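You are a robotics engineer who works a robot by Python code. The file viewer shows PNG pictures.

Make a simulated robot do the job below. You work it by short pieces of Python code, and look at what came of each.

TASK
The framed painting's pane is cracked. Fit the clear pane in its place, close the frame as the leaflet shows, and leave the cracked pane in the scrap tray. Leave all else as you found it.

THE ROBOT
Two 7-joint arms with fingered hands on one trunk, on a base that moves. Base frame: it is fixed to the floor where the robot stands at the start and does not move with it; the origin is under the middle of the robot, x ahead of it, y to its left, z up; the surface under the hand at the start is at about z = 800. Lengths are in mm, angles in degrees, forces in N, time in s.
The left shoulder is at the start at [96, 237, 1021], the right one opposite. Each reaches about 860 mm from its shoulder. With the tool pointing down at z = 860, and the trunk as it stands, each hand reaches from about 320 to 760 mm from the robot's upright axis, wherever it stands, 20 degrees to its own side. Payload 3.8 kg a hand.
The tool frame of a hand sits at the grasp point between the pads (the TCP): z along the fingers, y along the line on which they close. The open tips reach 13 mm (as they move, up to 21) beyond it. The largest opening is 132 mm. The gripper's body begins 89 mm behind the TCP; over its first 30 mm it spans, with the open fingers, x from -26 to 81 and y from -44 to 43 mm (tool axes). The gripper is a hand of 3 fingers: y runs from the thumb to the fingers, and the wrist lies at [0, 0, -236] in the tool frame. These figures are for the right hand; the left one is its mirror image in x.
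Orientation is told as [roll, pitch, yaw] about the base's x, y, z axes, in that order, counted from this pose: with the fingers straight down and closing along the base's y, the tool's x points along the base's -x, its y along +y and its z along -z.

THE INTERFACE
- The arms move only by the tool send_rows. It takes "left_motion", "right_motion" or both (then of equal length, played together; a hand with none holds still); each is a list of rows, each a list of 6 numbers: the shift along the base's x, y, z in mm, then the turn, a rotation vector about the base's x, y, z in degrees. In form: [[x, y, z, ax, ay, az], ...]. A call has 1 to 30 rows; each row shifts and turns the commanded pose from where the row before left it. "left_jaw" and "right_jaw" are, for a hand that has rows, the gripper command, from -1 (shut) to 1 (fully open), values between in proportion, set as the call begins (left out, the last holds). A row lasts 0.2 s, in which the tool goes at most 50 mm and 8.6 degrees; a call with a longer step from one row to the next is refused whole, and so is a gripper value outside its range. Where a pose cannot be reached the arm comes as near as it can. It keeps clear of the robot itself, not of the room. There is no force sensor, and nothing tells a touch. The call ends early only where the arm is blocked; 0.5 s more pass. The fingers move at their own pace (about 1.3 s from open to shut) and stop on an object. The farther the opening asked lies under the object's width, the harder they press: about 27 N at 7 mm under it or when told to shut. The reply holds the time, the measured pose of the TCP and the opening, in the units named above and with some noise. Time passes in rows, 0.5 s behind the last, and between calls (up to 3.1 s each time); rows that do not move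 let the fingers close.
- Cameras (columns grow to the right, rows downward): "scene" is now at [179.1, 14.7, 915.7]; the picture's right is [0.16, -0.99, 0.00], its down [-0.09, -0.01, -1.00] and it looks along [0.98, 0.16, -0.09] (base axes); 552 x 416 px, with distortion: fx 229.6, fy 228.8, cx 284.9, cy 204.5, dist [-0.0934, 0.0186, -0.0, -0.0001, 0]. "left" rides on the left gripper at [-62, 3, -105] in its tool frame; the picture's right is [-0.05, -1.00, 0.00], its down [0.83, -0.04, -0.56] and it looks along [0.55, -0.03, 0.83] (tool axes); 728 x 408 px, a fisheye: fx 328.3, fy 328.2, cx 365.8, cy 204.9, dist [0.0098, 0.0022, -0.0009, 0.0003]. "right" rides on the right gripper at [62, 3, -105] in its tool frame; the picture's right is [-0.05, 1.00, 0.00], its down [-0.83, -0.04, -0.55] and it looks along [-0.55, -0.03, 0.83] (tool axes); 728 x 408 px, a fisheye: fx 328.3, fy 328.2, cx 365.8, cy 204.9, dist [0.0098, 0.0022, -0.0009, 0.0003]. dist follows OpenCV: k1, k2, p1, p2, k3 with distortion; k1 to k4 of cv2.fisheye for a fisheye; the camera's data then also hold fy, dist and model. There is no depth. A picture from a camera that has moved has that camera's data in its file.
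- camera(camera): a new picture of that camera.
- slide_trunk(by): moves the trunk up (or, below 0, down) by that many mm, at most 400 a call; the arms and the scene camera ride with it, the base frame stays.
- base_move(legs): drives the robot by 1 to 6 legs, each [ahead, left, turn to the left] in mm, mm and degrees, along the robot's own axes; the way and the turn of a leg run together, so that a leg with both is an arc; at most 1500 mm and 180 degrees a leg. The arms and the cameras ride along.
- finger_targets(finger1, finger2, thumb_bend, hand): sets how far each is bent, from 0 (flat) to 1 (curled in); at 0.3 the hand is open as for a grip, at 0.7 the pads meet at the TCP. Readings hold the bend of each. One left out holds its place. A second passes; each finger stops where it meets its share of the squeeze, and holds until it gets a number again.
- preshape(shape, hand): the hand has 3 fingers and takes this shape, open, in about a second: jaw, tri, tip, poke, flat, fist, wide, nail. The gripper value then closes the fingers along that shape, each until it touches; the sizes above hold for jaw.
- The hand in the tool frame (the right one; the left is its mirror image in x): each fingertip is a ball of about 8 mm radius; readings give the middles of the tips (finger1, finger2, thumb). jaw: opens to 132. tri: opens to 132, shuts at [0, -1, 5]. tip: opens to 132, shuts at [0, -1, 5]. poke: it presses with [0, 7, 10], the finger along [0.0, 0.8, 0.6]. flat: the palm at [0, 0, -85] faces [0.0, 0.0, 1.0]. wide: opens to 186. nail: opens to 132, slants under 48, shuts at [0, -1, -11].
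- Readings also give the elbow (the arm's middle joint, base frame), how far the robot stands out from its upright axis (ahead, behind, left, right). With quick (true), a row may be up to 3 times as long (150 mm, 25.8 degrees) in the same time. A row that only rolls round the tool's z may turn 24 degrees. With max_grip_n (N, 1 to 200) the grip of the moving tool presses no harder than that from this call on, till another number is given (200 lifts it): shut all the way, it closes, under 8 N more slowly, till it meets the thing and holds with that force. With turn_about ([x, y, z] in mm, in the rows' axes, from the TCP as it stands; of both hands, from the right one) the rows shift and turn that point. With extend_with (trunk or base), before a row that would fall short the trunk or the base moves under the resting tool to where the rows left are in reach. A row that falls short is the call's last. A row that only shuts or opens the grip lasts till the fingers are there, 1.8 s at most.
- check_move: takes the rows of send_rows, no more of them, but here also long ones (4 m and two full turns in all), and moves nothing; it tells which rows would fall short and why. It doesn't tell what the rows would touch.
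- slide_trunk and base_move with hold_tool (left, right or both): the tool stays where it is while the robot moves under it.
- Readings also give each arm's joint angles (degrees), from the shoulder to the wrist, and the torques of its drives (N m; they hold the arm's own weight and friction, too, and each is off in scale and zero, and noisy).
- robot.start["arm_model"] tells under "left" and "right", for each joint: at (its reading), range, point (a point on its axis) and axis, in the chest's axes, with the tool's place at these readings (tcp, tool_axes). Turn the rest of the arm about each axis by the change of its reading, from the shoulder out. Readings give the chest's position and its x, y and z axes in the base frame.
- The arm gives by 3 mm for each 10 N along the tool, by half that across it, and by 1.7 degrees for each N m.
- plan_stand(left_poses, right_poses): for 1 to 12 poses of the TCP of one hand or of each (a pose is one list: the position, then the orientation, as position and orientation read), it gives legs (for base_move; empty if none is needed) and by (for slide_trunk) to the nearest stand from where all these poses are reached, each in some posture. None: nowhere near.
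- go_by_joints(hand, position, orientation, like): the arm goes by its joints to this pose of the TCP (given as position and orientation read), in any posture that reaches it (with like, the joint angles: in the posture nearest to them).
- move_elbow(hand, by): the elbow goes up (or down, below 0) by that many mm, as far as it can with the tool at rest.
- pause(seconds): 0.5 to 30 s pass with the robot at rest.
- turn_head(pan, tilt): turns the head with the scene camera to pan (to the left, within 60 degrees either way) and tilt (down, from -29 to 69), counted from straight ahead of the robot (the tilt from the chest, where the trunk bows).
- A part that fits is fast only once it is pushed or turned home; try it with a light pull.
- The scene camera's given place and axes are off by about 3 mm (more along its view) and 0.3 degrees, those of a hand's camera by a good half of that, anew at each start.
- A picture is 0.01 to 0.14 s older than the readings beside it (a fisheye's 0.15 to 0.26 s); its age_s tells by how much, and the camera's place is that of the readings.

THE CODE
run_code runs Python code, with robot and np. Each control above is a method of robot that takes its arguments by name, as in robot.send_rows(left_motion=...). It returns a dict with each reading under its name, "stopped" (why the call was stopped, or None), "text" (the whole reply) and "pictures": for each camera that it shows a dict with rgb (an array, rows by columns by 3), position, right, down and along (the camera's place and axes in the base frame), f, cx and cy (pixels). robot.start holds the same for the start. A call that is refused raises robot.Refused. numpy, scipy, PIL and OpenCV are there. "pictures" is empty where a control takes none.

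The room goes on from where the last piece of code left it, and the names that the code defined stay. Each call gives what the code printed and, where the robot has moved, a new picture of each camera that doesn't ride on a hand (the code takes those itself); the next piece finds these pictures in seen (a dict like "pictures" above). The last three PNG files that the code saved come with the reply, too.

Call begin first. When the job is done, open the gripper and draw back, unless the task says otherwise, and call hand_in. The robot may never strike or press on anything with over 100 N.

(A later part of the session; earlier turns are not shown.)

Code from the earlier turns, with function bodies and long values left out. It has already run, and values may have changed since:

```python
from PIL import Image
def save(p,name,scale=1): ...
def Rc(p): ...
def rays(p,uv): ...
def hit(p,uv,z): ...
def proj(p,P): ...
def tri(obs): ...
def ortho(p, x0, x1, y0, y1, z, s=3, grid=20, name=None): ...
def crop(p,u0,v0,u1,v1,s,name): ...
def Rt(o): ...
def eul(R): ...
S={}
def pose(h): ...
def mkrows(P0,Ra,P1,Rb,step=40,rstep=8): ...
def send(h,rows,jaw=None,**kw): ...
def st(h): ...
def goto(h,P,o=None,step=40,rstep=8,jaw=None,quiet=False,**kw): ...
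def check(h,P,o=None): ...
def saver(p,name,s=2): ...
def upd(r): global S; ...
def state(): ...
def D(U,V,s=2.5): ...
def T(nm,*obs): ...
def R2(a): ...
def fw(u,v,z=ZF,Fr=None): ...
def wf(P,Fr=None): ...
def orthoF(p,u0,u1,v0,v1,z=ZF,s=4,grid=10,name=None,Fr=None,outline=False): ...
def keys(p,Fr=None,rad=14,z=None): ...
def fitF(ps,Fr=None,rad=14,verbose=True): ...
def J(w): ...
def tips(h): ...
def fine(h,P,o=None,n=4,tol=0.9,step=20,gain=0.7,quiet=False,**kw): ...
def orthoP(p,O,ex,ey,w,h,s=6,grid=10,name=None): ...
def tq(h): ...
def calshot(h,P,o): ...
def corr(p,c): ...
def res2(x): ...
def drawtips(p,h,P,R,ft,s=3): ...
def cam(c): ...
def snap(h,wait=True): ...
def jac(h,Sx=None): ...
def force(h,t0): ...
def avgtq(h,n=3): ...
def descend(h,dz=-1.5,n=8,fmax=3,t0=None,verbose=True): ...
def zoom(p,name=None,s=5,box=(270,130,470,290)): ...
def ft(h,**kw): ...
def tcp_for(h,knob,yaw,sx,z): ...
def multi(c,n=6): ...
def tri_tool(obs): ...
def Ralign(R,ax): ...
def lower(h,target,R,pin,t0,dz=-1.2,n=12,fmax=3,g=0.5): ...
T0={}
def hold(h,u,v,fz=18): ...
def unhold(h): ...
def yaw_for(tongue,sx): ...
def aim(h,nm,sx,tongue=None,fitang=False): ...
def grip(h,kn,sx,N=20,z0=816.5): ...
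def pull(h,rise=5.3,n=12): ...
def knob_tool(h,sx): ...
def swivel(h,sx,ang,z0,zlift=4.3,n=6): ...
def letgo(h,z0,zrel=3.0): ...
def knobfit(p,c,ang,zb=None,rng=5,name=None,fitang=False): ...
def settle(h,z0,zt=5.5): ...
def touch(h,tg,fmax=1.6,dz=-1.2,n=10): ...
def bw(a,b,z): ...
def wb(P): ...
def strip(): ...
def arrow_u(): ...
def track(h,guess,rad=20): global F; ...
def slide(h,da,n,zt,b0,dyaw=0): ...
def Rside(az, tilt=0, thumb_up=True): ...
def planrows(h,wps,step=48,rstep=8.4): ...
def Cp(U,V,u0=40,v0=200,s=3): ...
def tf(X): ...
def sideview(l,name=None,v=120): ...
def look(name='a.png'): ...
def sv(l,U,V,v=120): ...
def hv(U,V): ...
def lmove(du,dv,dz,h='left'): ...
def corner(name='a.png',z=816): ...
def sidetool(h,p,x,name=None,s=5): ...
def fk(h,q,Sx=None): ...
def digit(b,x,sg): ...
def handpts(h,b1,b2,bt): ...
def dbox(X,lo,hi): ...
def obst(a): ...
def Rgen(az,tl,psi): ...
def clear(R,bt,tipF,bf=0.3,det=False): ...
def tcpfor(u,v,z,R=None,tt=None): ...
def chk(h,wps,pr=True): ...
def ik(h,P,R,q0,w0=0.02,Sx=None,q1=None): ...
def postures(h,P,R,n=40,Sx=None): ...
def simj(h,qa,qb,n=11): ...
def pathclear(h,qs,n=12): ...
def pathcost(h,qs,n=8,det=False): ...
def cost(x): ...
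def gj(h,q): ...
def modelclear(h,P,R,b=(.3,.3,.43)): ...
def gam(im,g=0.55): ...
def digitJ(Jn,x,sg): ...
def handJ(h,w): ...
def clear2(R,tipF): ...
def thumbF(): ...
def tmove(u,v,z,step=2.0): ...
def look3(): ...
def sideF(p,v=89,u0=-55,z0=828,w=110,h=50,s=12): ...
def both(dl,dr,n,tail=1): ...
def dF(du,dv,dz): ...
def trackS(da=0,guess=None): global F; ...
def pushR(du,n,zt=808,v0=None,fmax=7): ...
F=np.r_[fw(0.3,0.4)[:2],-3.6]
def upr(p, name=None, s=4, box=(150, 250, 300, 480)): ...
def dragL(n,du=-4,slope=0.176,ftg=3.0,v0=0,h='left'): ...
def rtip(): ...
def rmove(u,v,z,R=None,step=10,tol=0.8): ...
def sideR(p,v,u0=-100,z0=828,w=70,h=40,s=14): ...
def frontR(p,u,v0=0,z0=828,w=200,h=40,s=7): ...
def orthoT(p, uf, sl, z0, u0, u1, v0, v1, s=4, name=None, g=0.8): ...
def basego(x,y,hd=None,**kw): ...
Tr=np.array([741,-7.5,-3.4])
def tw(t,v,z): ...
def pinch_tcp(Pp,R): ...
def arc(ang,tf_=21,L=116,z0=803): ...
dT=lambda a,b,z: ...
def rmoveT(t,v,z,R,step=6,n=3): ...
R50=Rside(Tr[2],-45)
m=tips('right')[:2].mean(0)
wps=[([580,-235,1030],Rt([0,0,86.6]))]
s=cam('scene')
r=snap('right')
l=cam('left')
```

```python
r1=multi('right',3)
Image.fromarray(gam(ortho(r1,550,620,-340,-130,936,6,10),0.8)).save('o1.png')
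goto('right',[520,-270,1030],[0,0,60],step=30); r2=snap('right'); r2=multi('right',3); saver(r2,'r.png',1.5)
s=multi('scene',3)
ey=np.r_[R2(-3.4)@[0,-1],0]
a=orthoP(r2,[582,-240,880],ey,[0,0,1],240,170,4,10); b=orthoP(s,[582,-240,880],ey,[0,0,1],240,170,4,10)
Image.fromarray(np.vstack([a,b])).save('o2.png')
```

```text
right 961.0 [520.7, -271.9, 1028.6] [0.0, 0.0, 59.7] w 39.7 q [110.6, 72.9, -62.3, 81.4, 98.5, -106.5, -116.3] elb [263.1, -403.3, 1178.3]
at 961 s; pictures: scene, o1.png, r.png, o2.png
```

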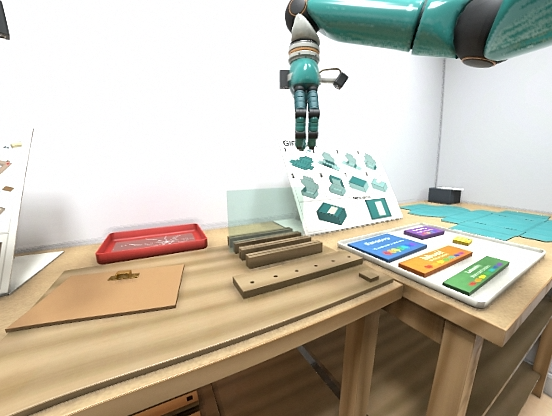

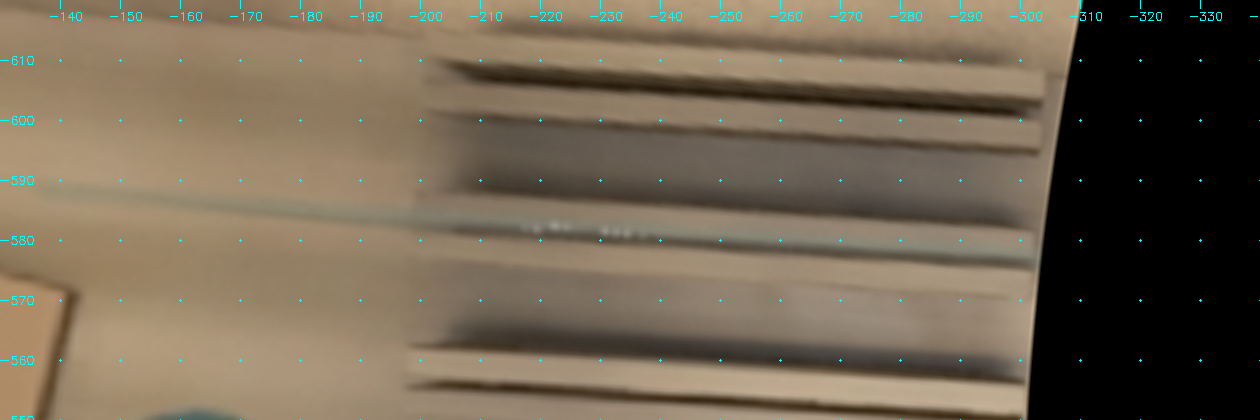

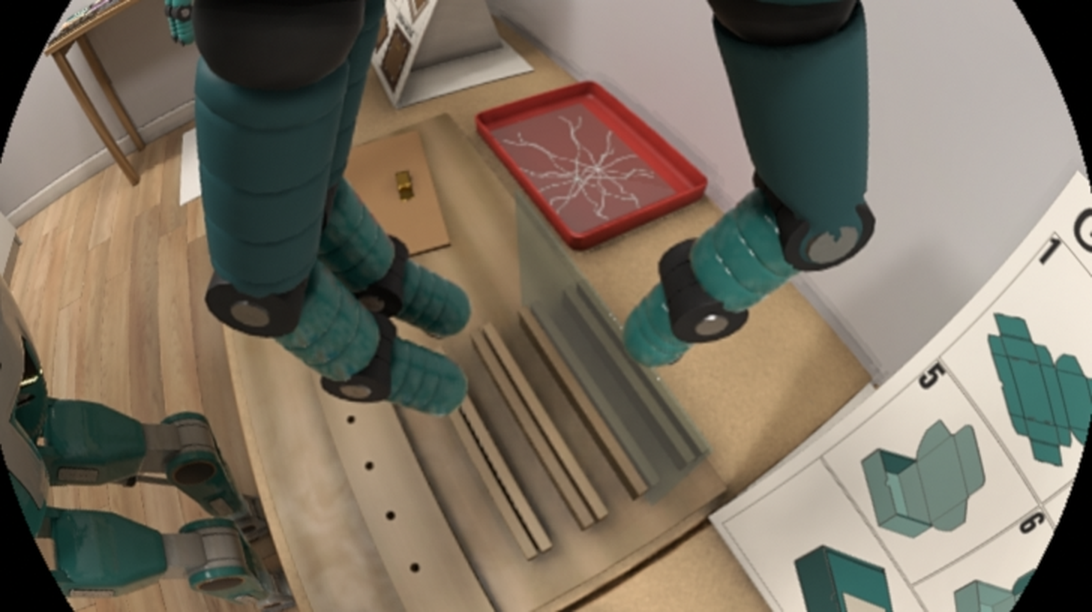

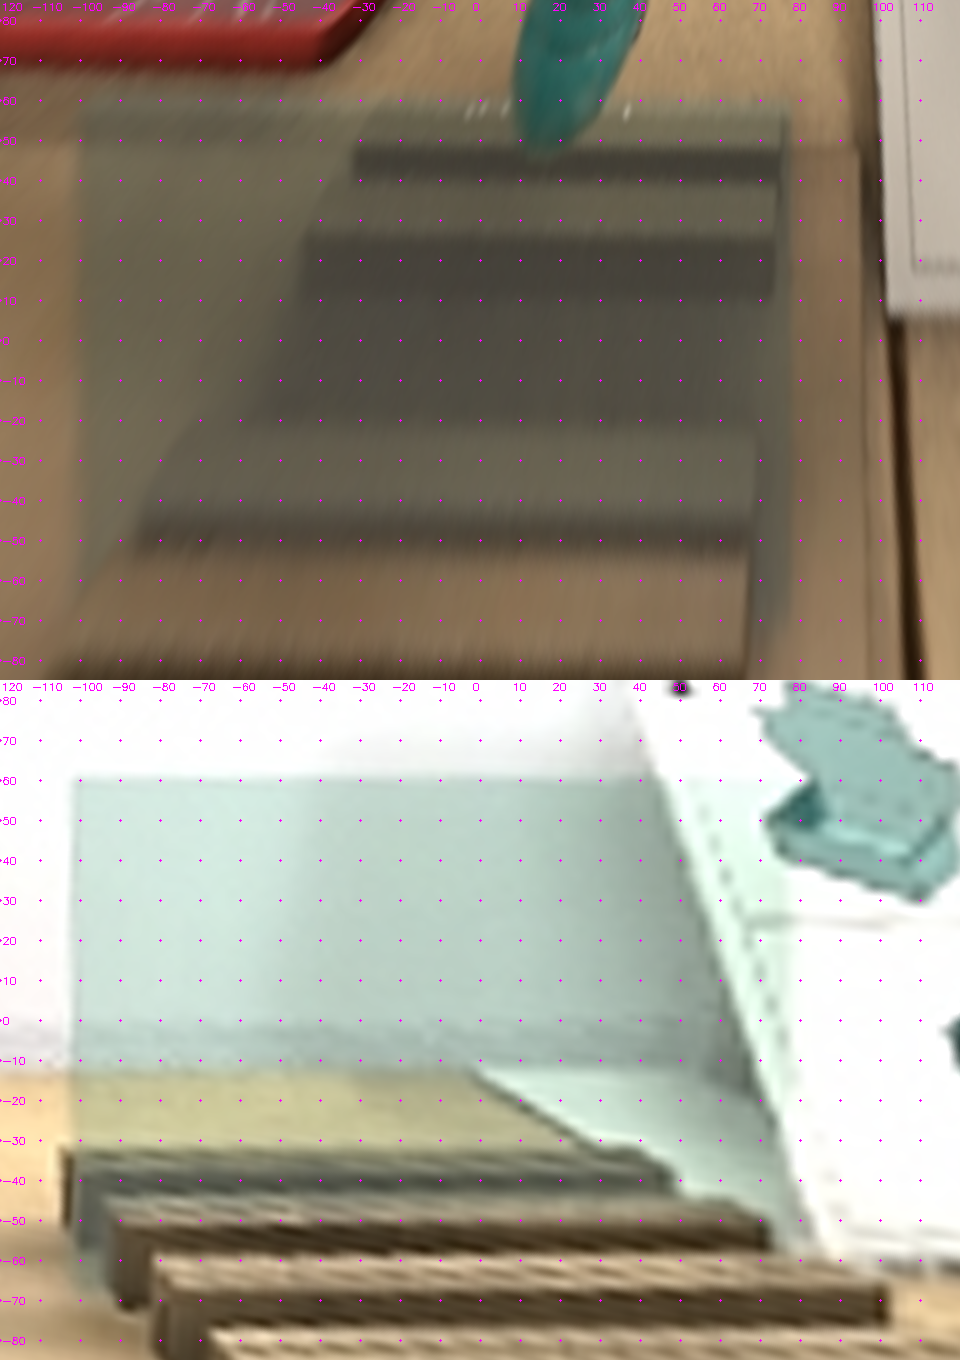

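```python
oP=[0,0,86.2]
goto('right',[582,-227.7,985],oP,step=25,jaw=J(30),quiet=True); fine('right',[582,-227.7,960],oP,step=12)
r=snap('right'); a=zoom(r,None,4,(280,150,460,330))
fine('right',[582,-227.7,930.5],oP,step=8)
r=snap('right'); Image.fromarray(np.hstack([a,zoom(r,None,4,(280,150,460,330))])).save('r.png')
s=multi('scene',2); orthoP(s,[582,-227.7,900],ey,[0,0,1],240,140,4,10,'o2.png');
```

```text
right 965.5 [581.6, -228.7, 959.4] [0.4, -0.2, 86.3] w 31.0 q [109.4, 59.9, -66.5, 68.0, 93.3, -99.9, -145.6] elb [314.6, -353.9, 1143.5]
right 967.2 [582.6, -228.0, 931.0] [-0.2, 0.0, 86.3] w 31.0 q [106.7, 60.0, -67.8, 70.0, 92.5, -96.1, -144.7] elb [313.4, -356.4, 1131.9]
at 968 s; pictures: scene, r.png, o2.png
```

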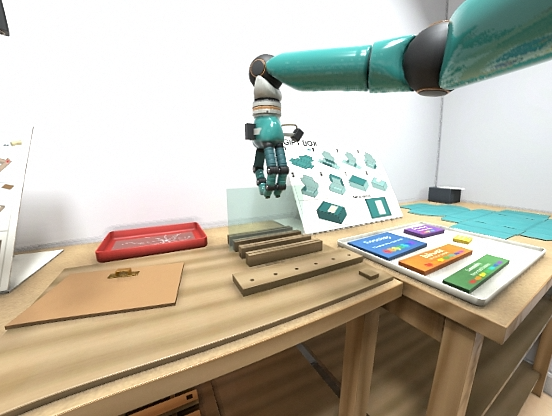

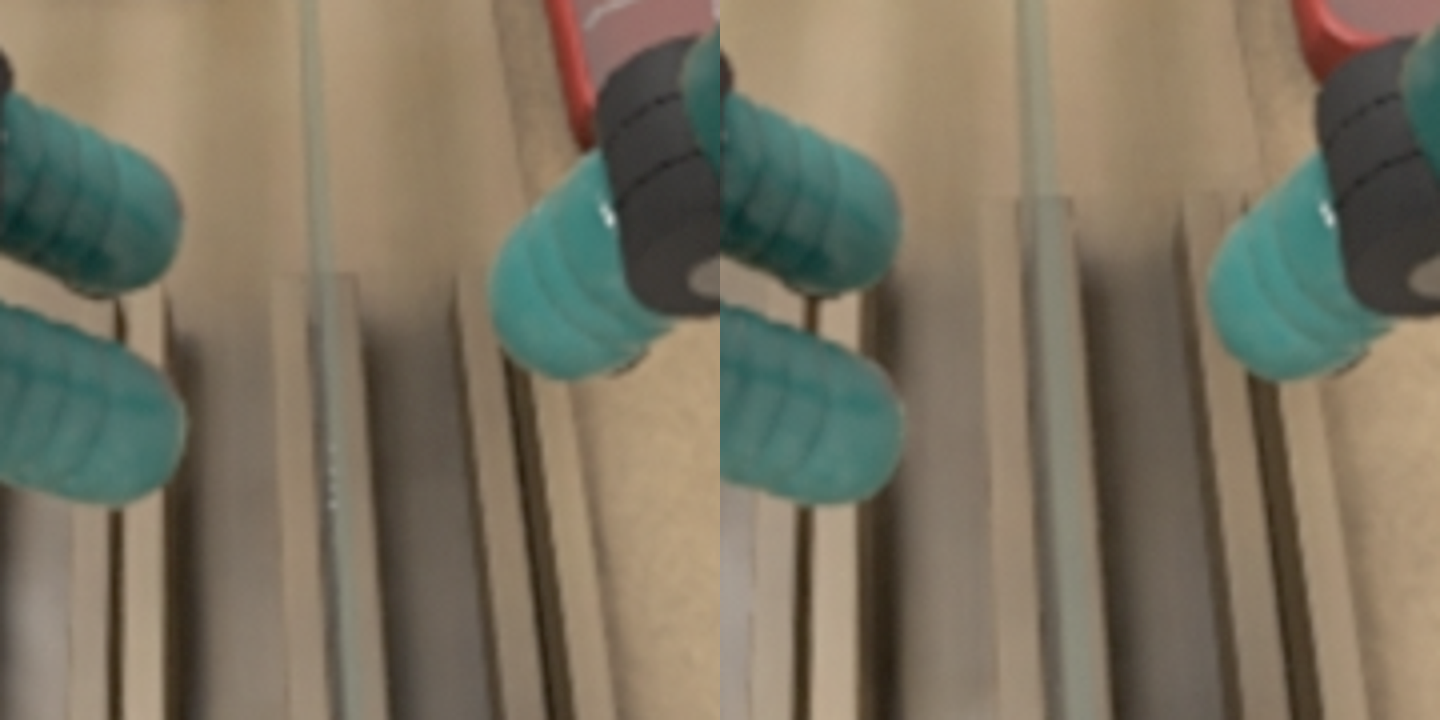

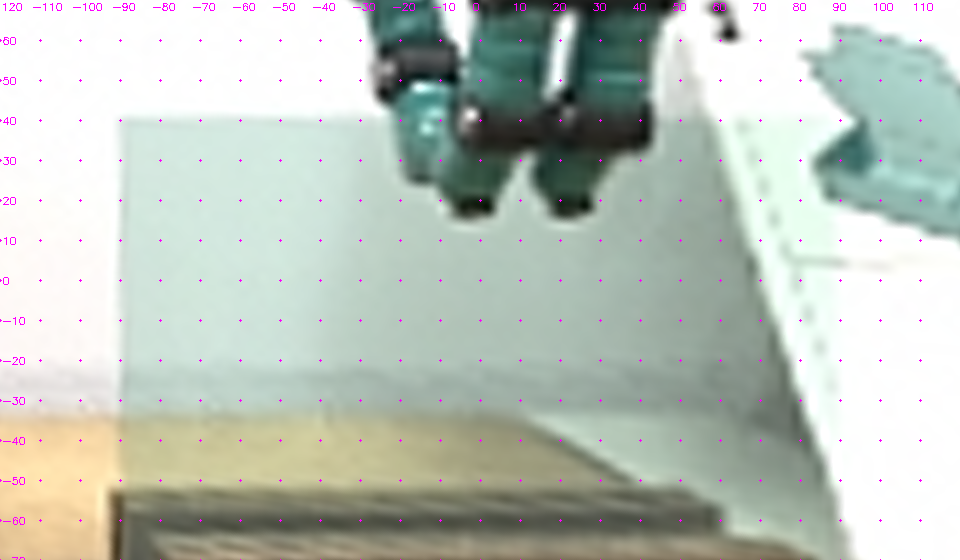

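```python
send('right',[[-0.35,0,0,0,0,0]]*2+[[0]*6],jaw=J(10))
T0['right']=avgtq('right',1)
send('right',[[0]*6]*6,jaw=-1,max_grip_n=22); print(S['right_fingertips'],force('right',T0['right']))
send('right',[[0,0,2.5,0,0,0]]*4+[[0]*6]); print(force('right',T0['right']))
send('right',[[0,0,6,0,0,0]]*8+[[0]*6]); print(force('right',T0['right'])); st('right')
state(); s=multi('scene',2); orthoP(s,[582,-227.7,920],ey,[0,0,1],240,200,4,10,'o2.png');
```

```text
[[11.6, 6.1, 4.4], [-11.8, 6.3, 4.6], [0.4, -6.5, 3.3]] [-0.45 -0.36 -0.51]
[ 0.03 -0.04 -1.69]
[-0.18 -0.87  1.27]
right 974.5 [583.4, -228.8, 989.6] [-0.6, 0.2, 85.8] w 0.1 q [111.9, 59.8, -65.9, 66.8, 93.1, -102.3, -145.4] elb [313.8, -347.3, 1158.2]
at 975 s; pictures: scene, o2.png
```

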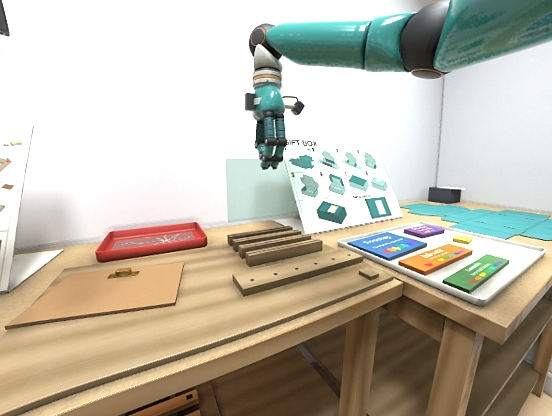

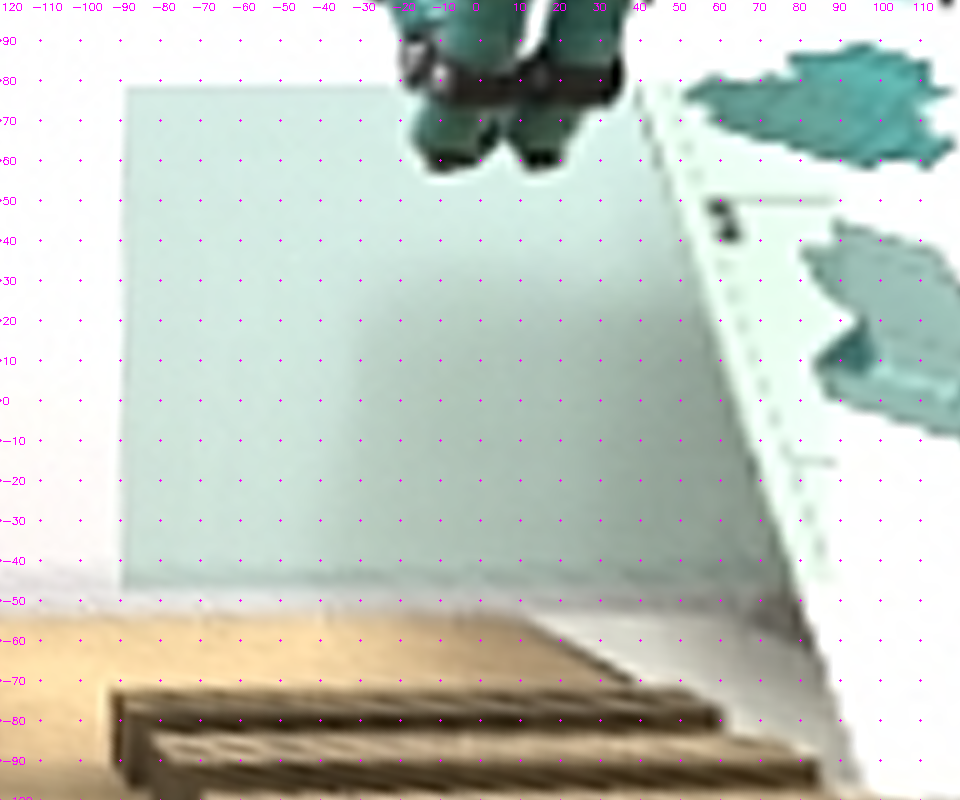

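```python
goto('right',[500,-180,1000],oP,step=20)
basego(-160,60); basego(-155,560,-3.4)
upd(robot.turn_head(pan=-8,tilt=20))
wps=[([440,600,980],Rt([0,0,55])),(fw(20,0,965),Rt([0,0,F[2]]))]
chk('left',wps); send('left',planrows('left',wps)); st('left'); st('right')
l=track('left',F); saver(l,'l.png',1.5); print(keys(l))
Image.fromarray(gam(orthoF(l,-110,100,-130,130,z=816,s=4.5,grid=10),0.8)).save('o1.png')
```

```text
right 976.4 [500.1, -179.7, 999.8] [0.2, 0.3, 86.2] w 0.1 q [110.2, 66.5, -62.8, 92.1, 99.6, -103.3, -126.5] elb [292.2, -384.4, 1163.9]
base None [-162.3, 62.9, -2.7]
base None [-153.5, 570.8, -3.3]
4 every row is in reach
left 987.8 [493.3, 530.0, 966.0] [-0.2, -0.1, -3.9] w 132.1 q [123.8, 15.2, -71.8, 22.8, -88.7, 98.0, -56.1] elb [241.0, 686.3, 1158.9]
right 987.8 [370.6, 325.3, 999.3] [0.3, 0.3, 85.8] w 0.1 q [110.3, 66.4, -62.8, 91.9, 99.6, -103.3, -126.6] elb [160.6, 126.8, 1166.0]
F [472.9  532.86  -3.86] bench [93.11 18.75]
[(np.float64(78.3125), np.float64(103.30891560798548), np.float64(137.75)), (np.float64(78.51817826426895), np.float64(-103.47554730258014), np.float64(159.875)), (np.float64(-78.44522691705791), np.float64(103.62095070422535), np.float64(159.75)), (np.float64(-78.39077315827863), np.float64(-103.46446024799417), np.float64(171.375))]
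at 988 s; pictures: scene, l.png, o1.png
```

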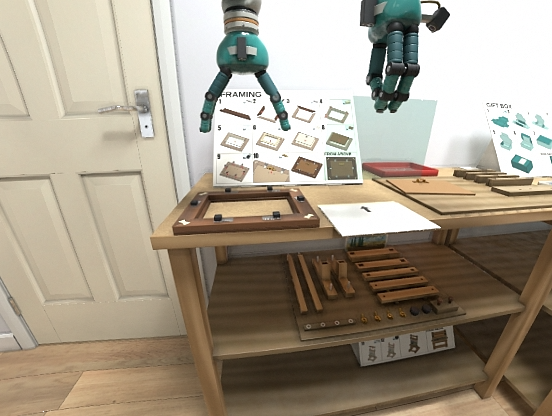

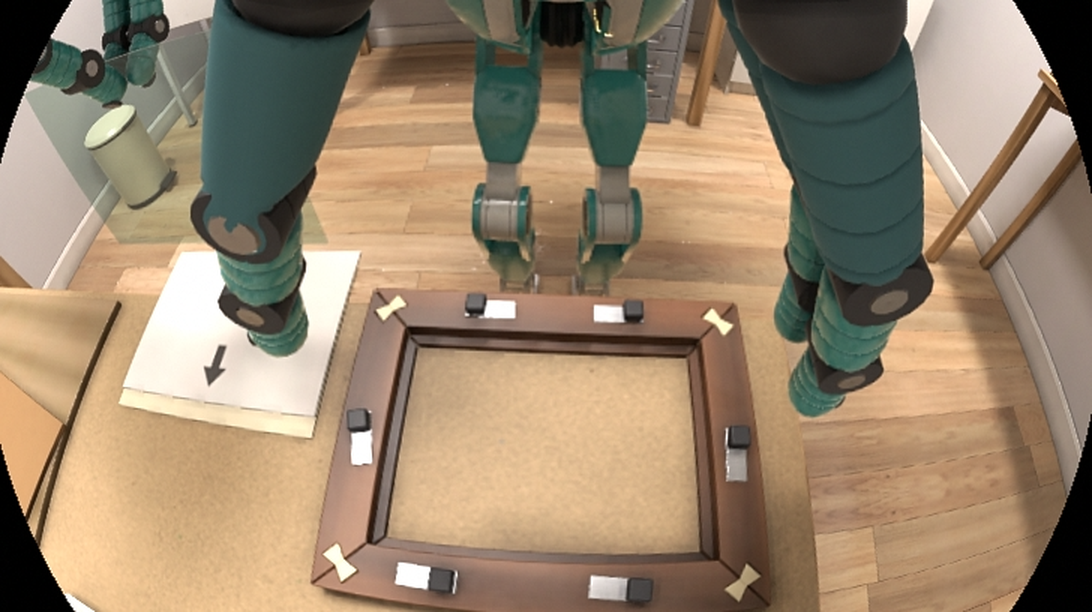

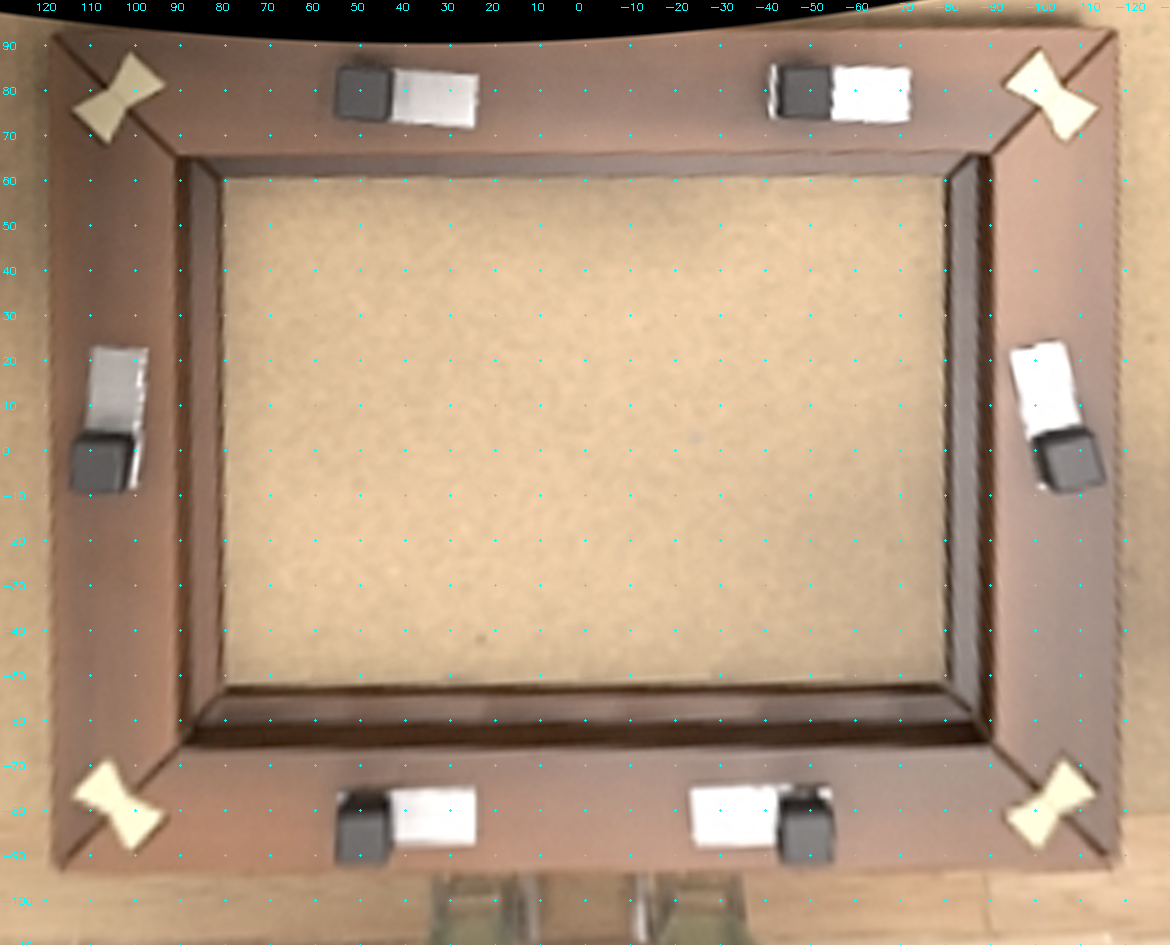

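```python
Rf=Rside(F[2],-15)
wps=[([350,350,985],Rside(F[2],-65),20),([345,400,945],Rside(F[2],-35),20),([350,470,900],Rf,20),(fw(-108,0,875),Rf,15),(fw(-108,0,858),Rf,8)]
r_=chk('right',[w[:2] for w in wps]+[(fw(-108,0,835),Rf)])
if 'every row' in r_['text']:
    send('right',planrows('right',wps,rstep=3.5)); st('right')
    r=snap('right'); upr(r,'r.png',3.5,(0,280,408,460)); l=multi('left',3)
    P,R=pose('right'); uf=tf(P)[0]+121*np.cos(np.radians(15)); zf=P[2]-121*np.sin(np.radians(15))+1
    print(uf,zf); orthoT(l,uf,np.tan(np.radians(15)),zf,-140,60,-125,125,s=4.5,name='o1.png')
```

```text
6 every row is in reach
right 995.8 [363.9, 542.0, 858.0] [-75.1, -0.1, 86.2] w 0.1 q [90.9, 29.4, -92.2, 118.9, -8.4, -110.0, -73.1] elb [211.3, 275.2, 984.9]
7.711147514096311 827.8828955425951
at 996 s; pictures: scene, r.png, o1.png
```

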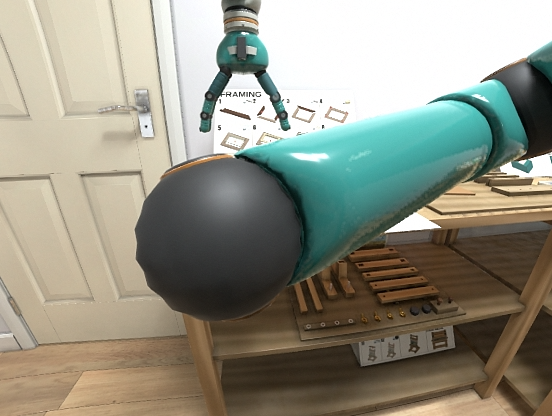

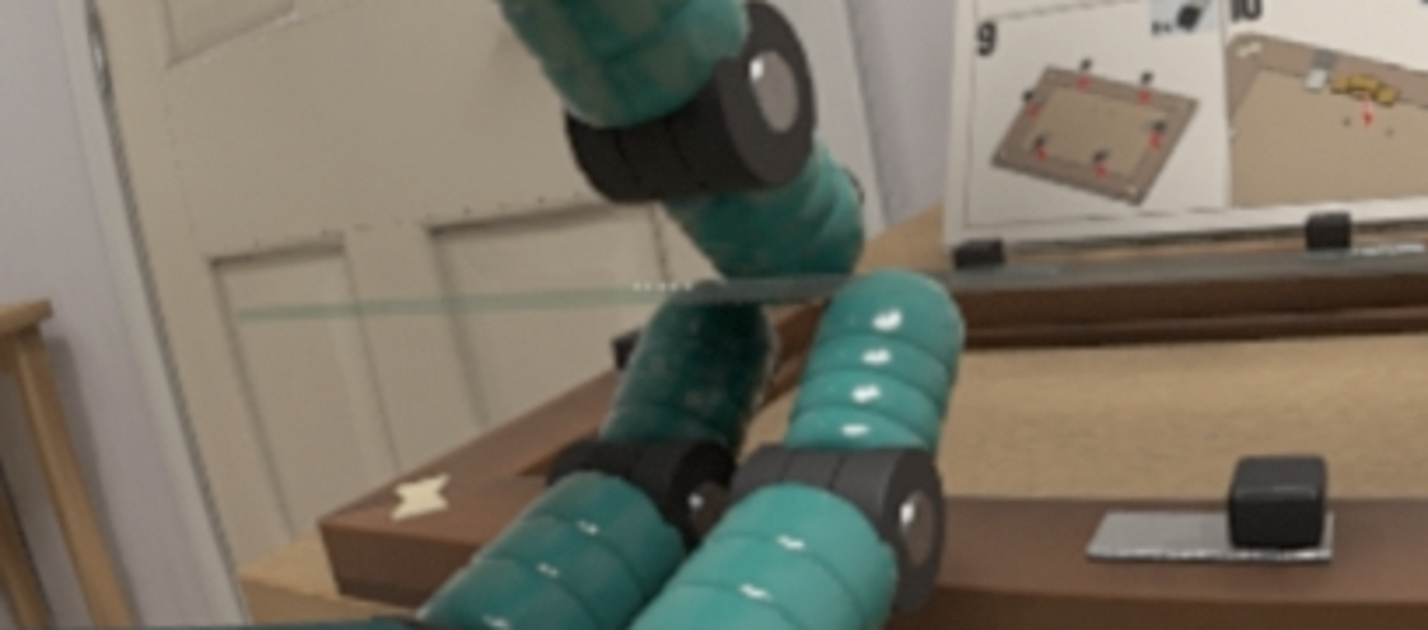

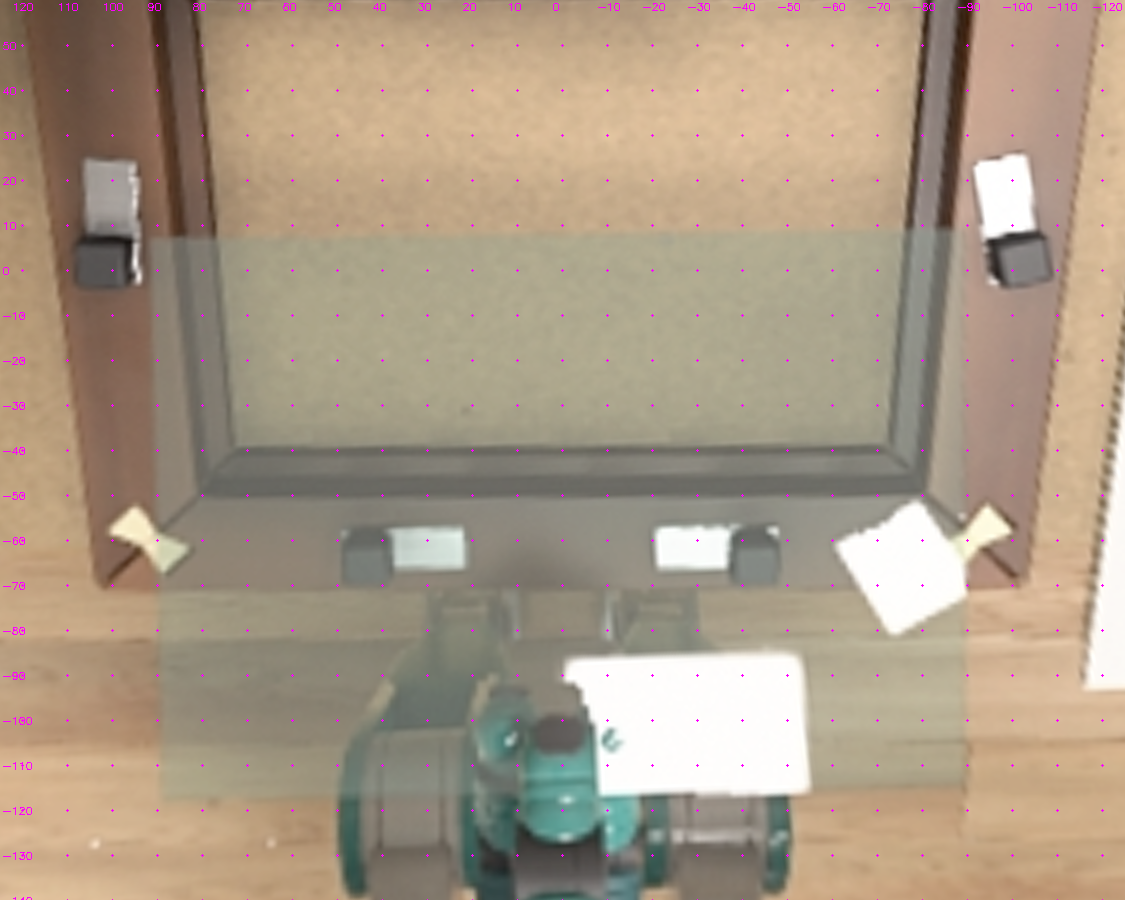

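```python
def paneview(L=121,name='o1.png',n=3,s=4.5,dz=0):
    state(); l=multi('left',n); P,R=pose('right'); tl=-np.arcsin(R[2,2])
    uf=tf(P)[0]+L*np.cos(tl); zf=P[2]-L*np.sin(tl)+1+dz
    print('tcp',tf(P).round(1),S['right_orientation'],'far',round(uf,1),round(zf,1))
    im=orthoT(l,uf,np.tan(tl),zf,-140,60,-125,125,s=s)
    a=gam(orthoF(l,uf-12,uf+14,72,112,z=816,s=14,grid=5),0.7); b=gam(orthoF(l,uf-12,uf+14,-112,-72,z=816,s=14,grid=5),0.7)
    ab=np.hstack([a,b]); w=max(ab.shape[1],im.shape[1]); pad=lambda x: np.pad(x,((0,0),(0,w-x.shape[1]),(0,0)))
    Image.fromarray(np.vstack([pad(ab),pad(im)])).save(name); return l
Rf=Rside(F[2]-0.4,-15)
fine('right',fw(-107,0,846.5),Rf,step=4); l=paneview()
```

```text
right 998.4 [365.6, 539.4, 846.5] [-75.0, 0.0, 85.8] w 0.1 q [89.9, 29.1, -92.9, 117.1, -9.3, -109.0, -72.3] elb [209.0, 275.9, 977.7]
tcp [-107.5   -0.5  846.7] [-75.0, -0.1, 85.8] far 9.4 816.4
at 999 s; pictures: scene, o1.png
```

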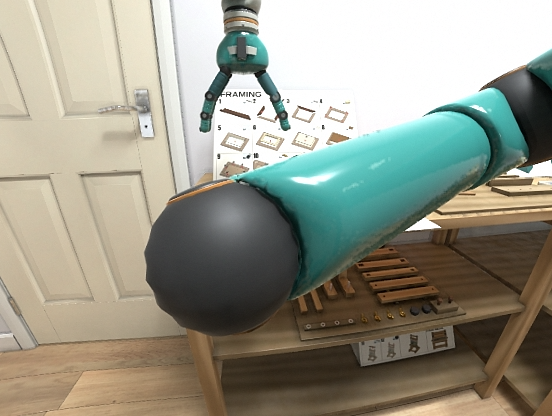

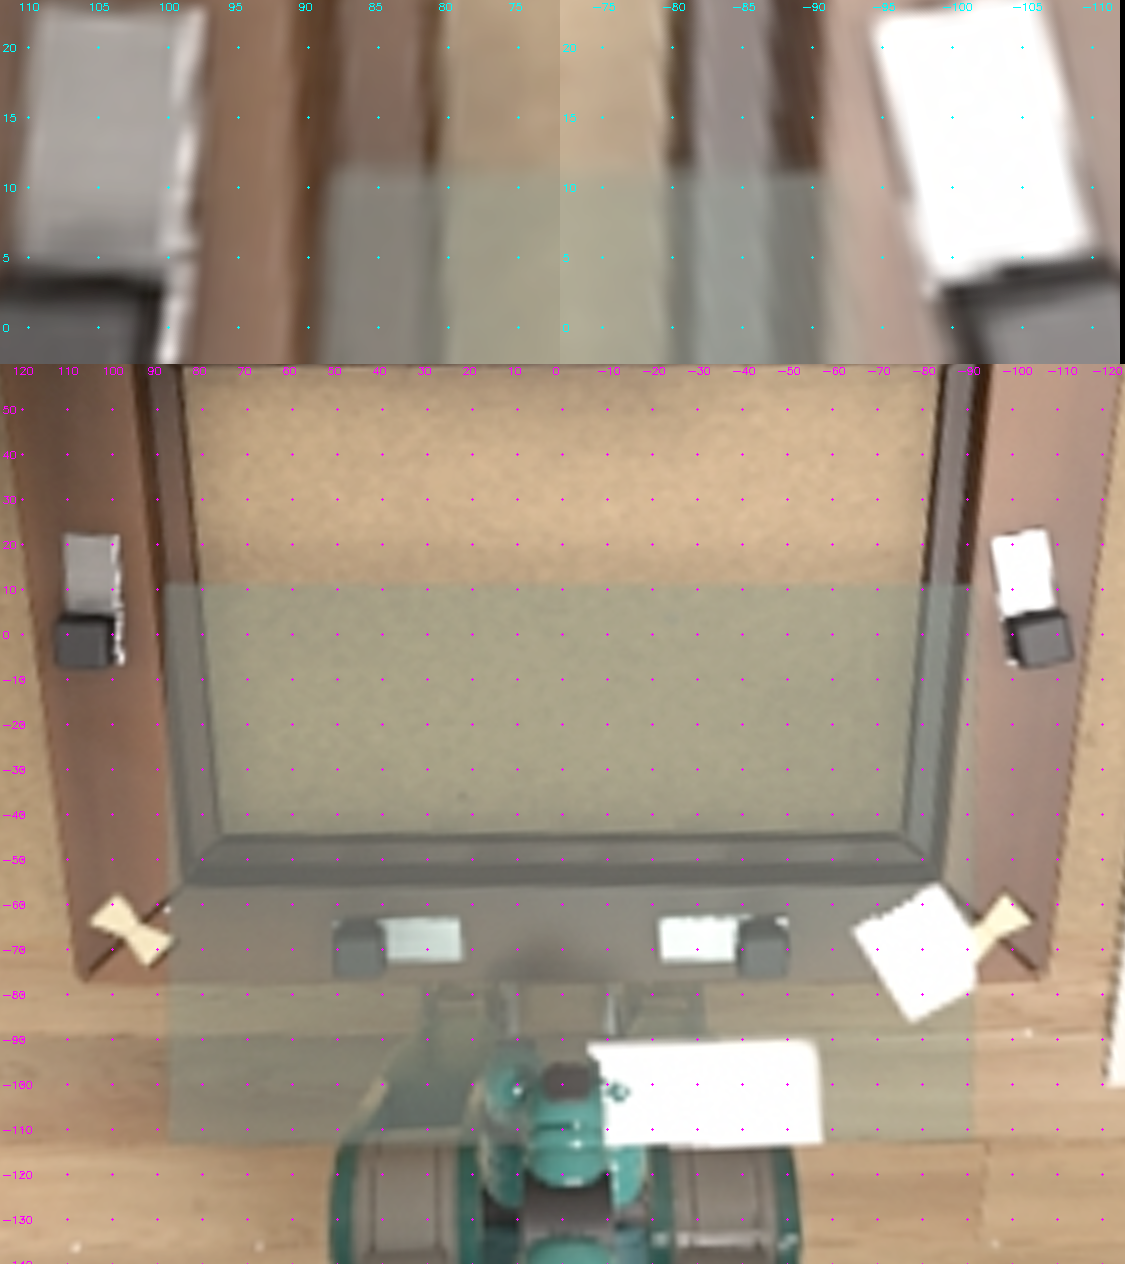

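```python
T0['right']=avgtq('right',1)
send('right',[list(np.r_[dF(0,0.55,0),0,0,0])]*2+[[0]*6]); print(tf(pose('right')[0]))
for i in range(3):
    e=0.6-tf(pose('right')[0])[1]
    send('right',[list(np.r_[dF(0,0.25*e,-1.3),0,0,0])]*2+[[0]*6]); print(tf(pose('right')[0]).round(1),force('right',T0['right']).round(1))
l=paneview(); r=multi('right',2); upr(r,'r.png',3.5,(0,280,408,460));
```

```text
[-106.51    0.97  846.7 ]
[-107.6    1.4  843.2] [ 0.5 -0.5  0.4]
[-107.9    1.   841.4] [ 0.5 -0.4  0.7]
[-107.    -0.7  839.4] [-0.5 -0.1  0.9]
tcp [-107.    -0.8  839.4] [-75.1, 0.0, 85.8] far 9.9 809.3
at 1003 s; pictures: scene, o1.png, r.png
```

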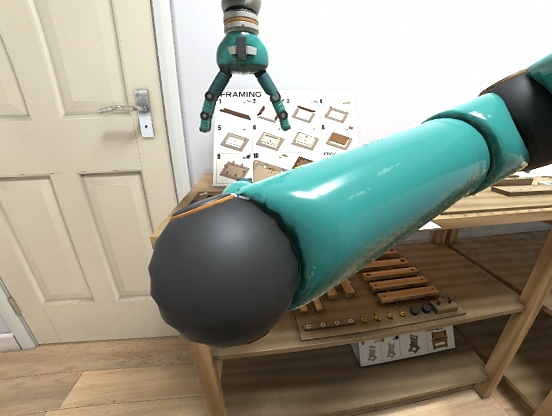

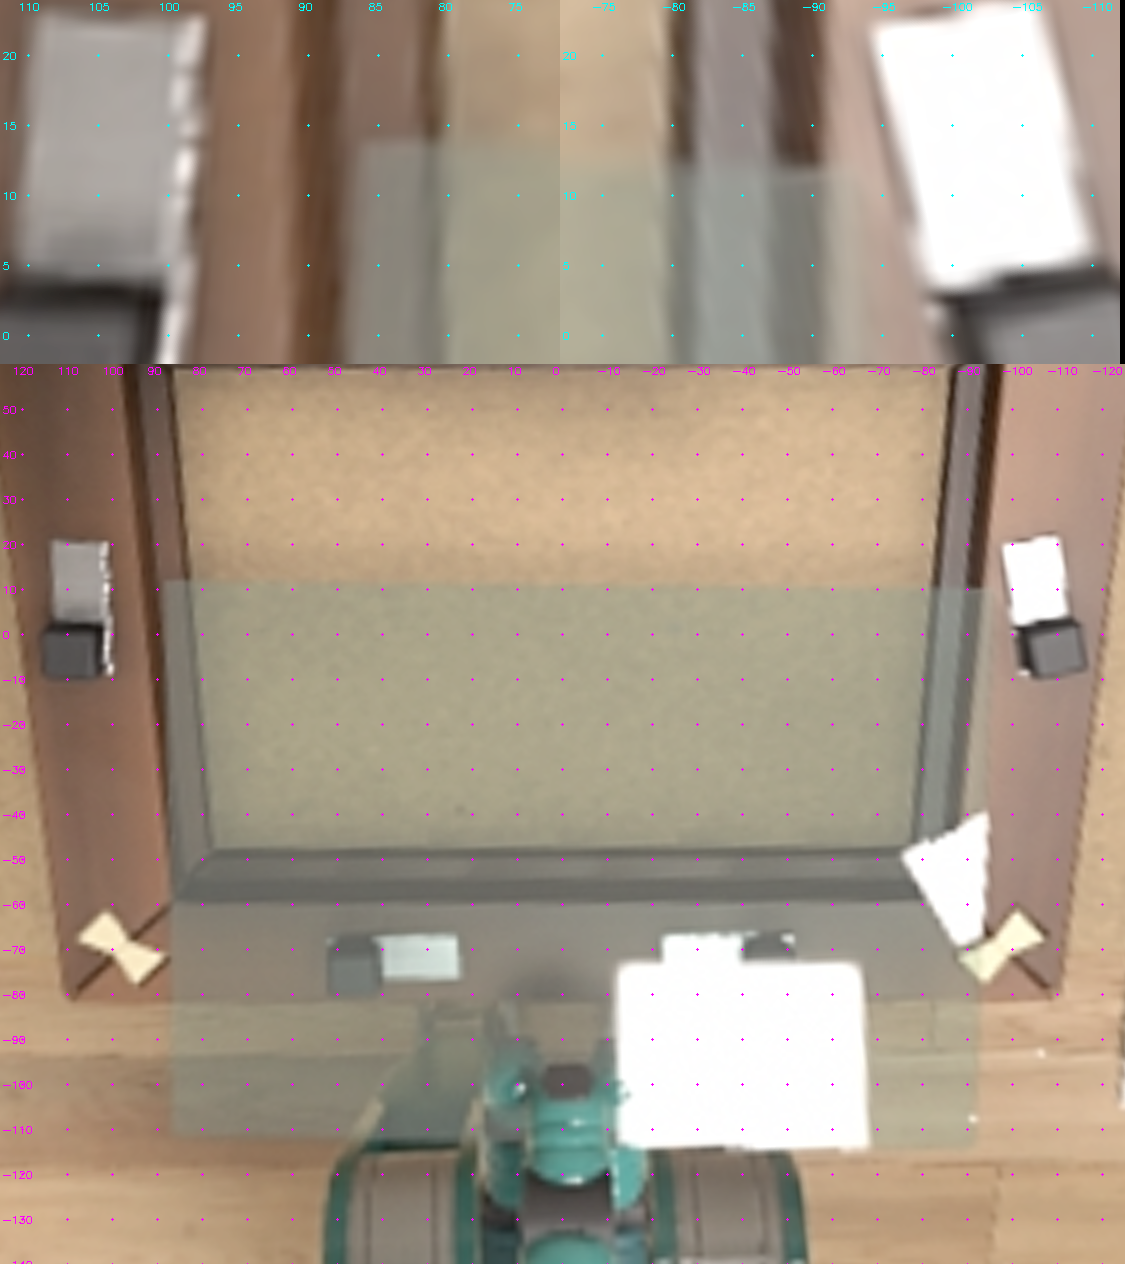

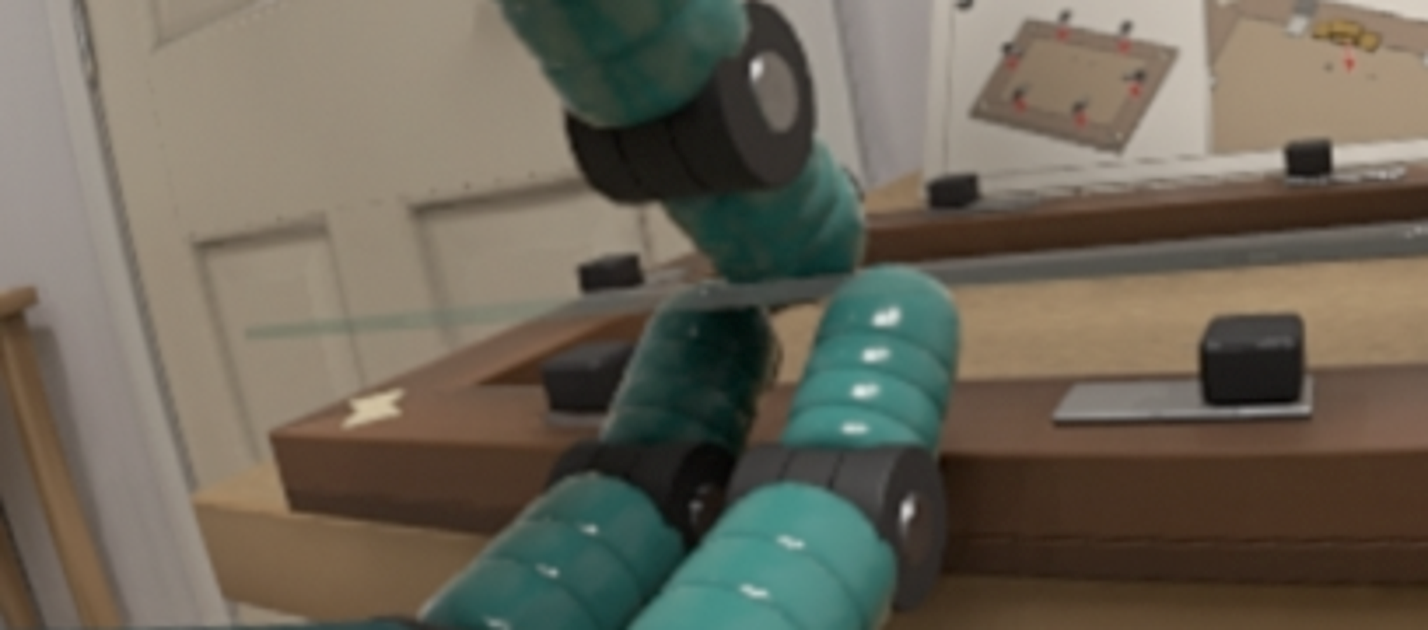

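```python
send('right',[list(np.r_[dF(0,0.75,0),0,0,0])]*4+[[0]*6]); print(tf(pose('right')[0]),force('right',T0['right']).round(1))
l=paneview(); r=multi('right',2); upr(r,'r.png',3.5,(0,280,408,460));
```

```text
[-106.67    1.87  838.8 ] [-0.  -0.6  0.2]
tcp [-106.7    1.9  838.9] [-75.1, 0.0, 85.8] far 10.3 808.8
at 1004 s; pictures: scene, o1.png, r.png
```

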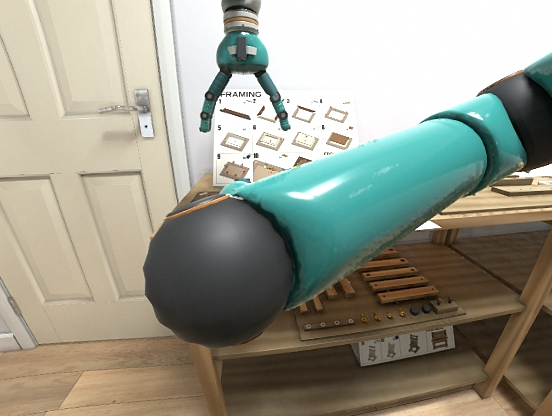

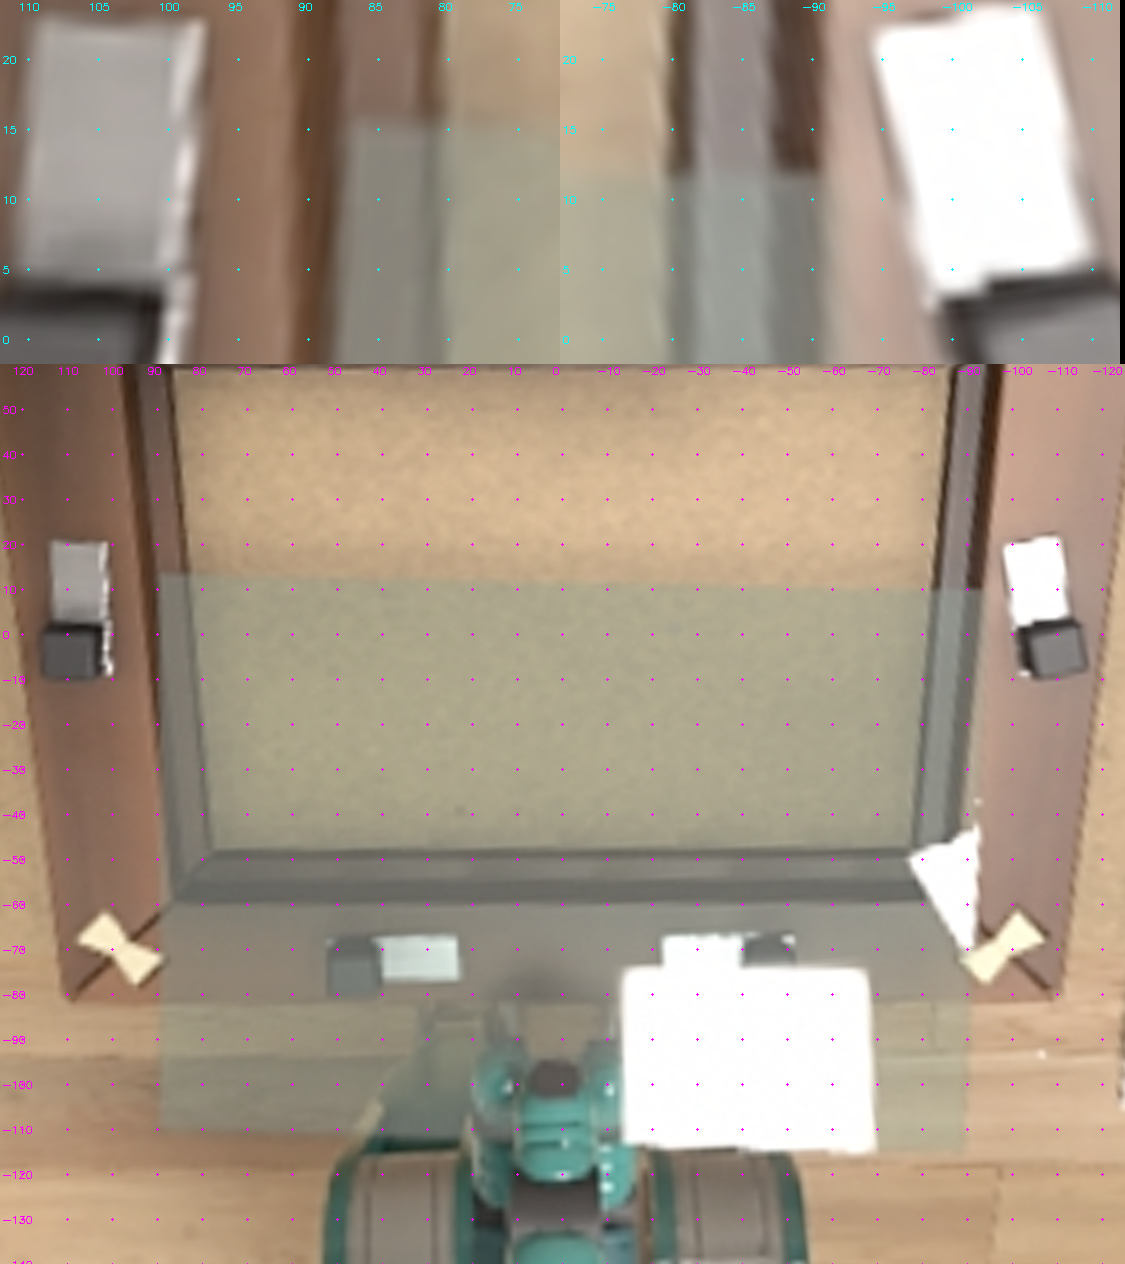

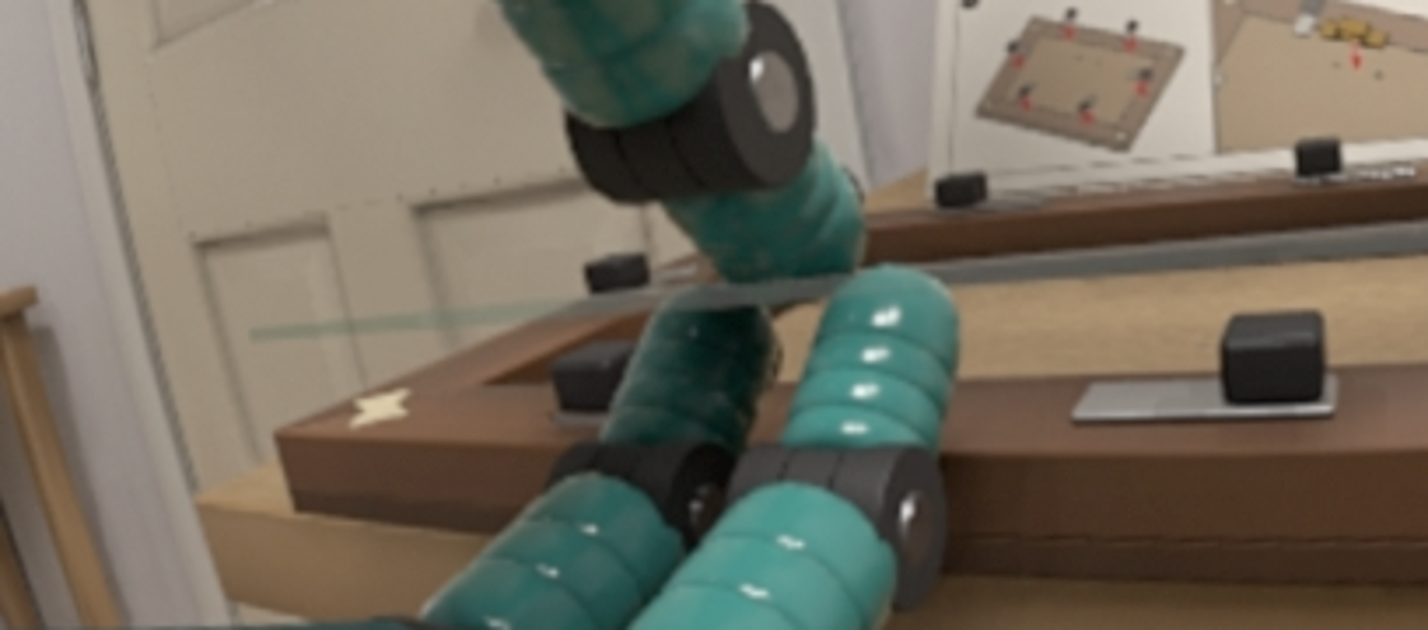

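```python
send('right',[[0,0,0,0,0,0.4]]*3+[[0]*6]*2); print(tf(pose('right')[0]),force('right',T0['right']).round(1))
l=paneview(); r=multi('right',2); upr(r,'r.png',3.5,(0,280,408,460));
```

```text
[-106.99    3.55  837.7 ] [-0.2 -0.1 -0.1]
tcp [-106.9    3.5  837.7] [-74.9, 0.0, 86.9] far 9.9 807.2
at 1006 s; pictures: scene, o1.png, r.png
```

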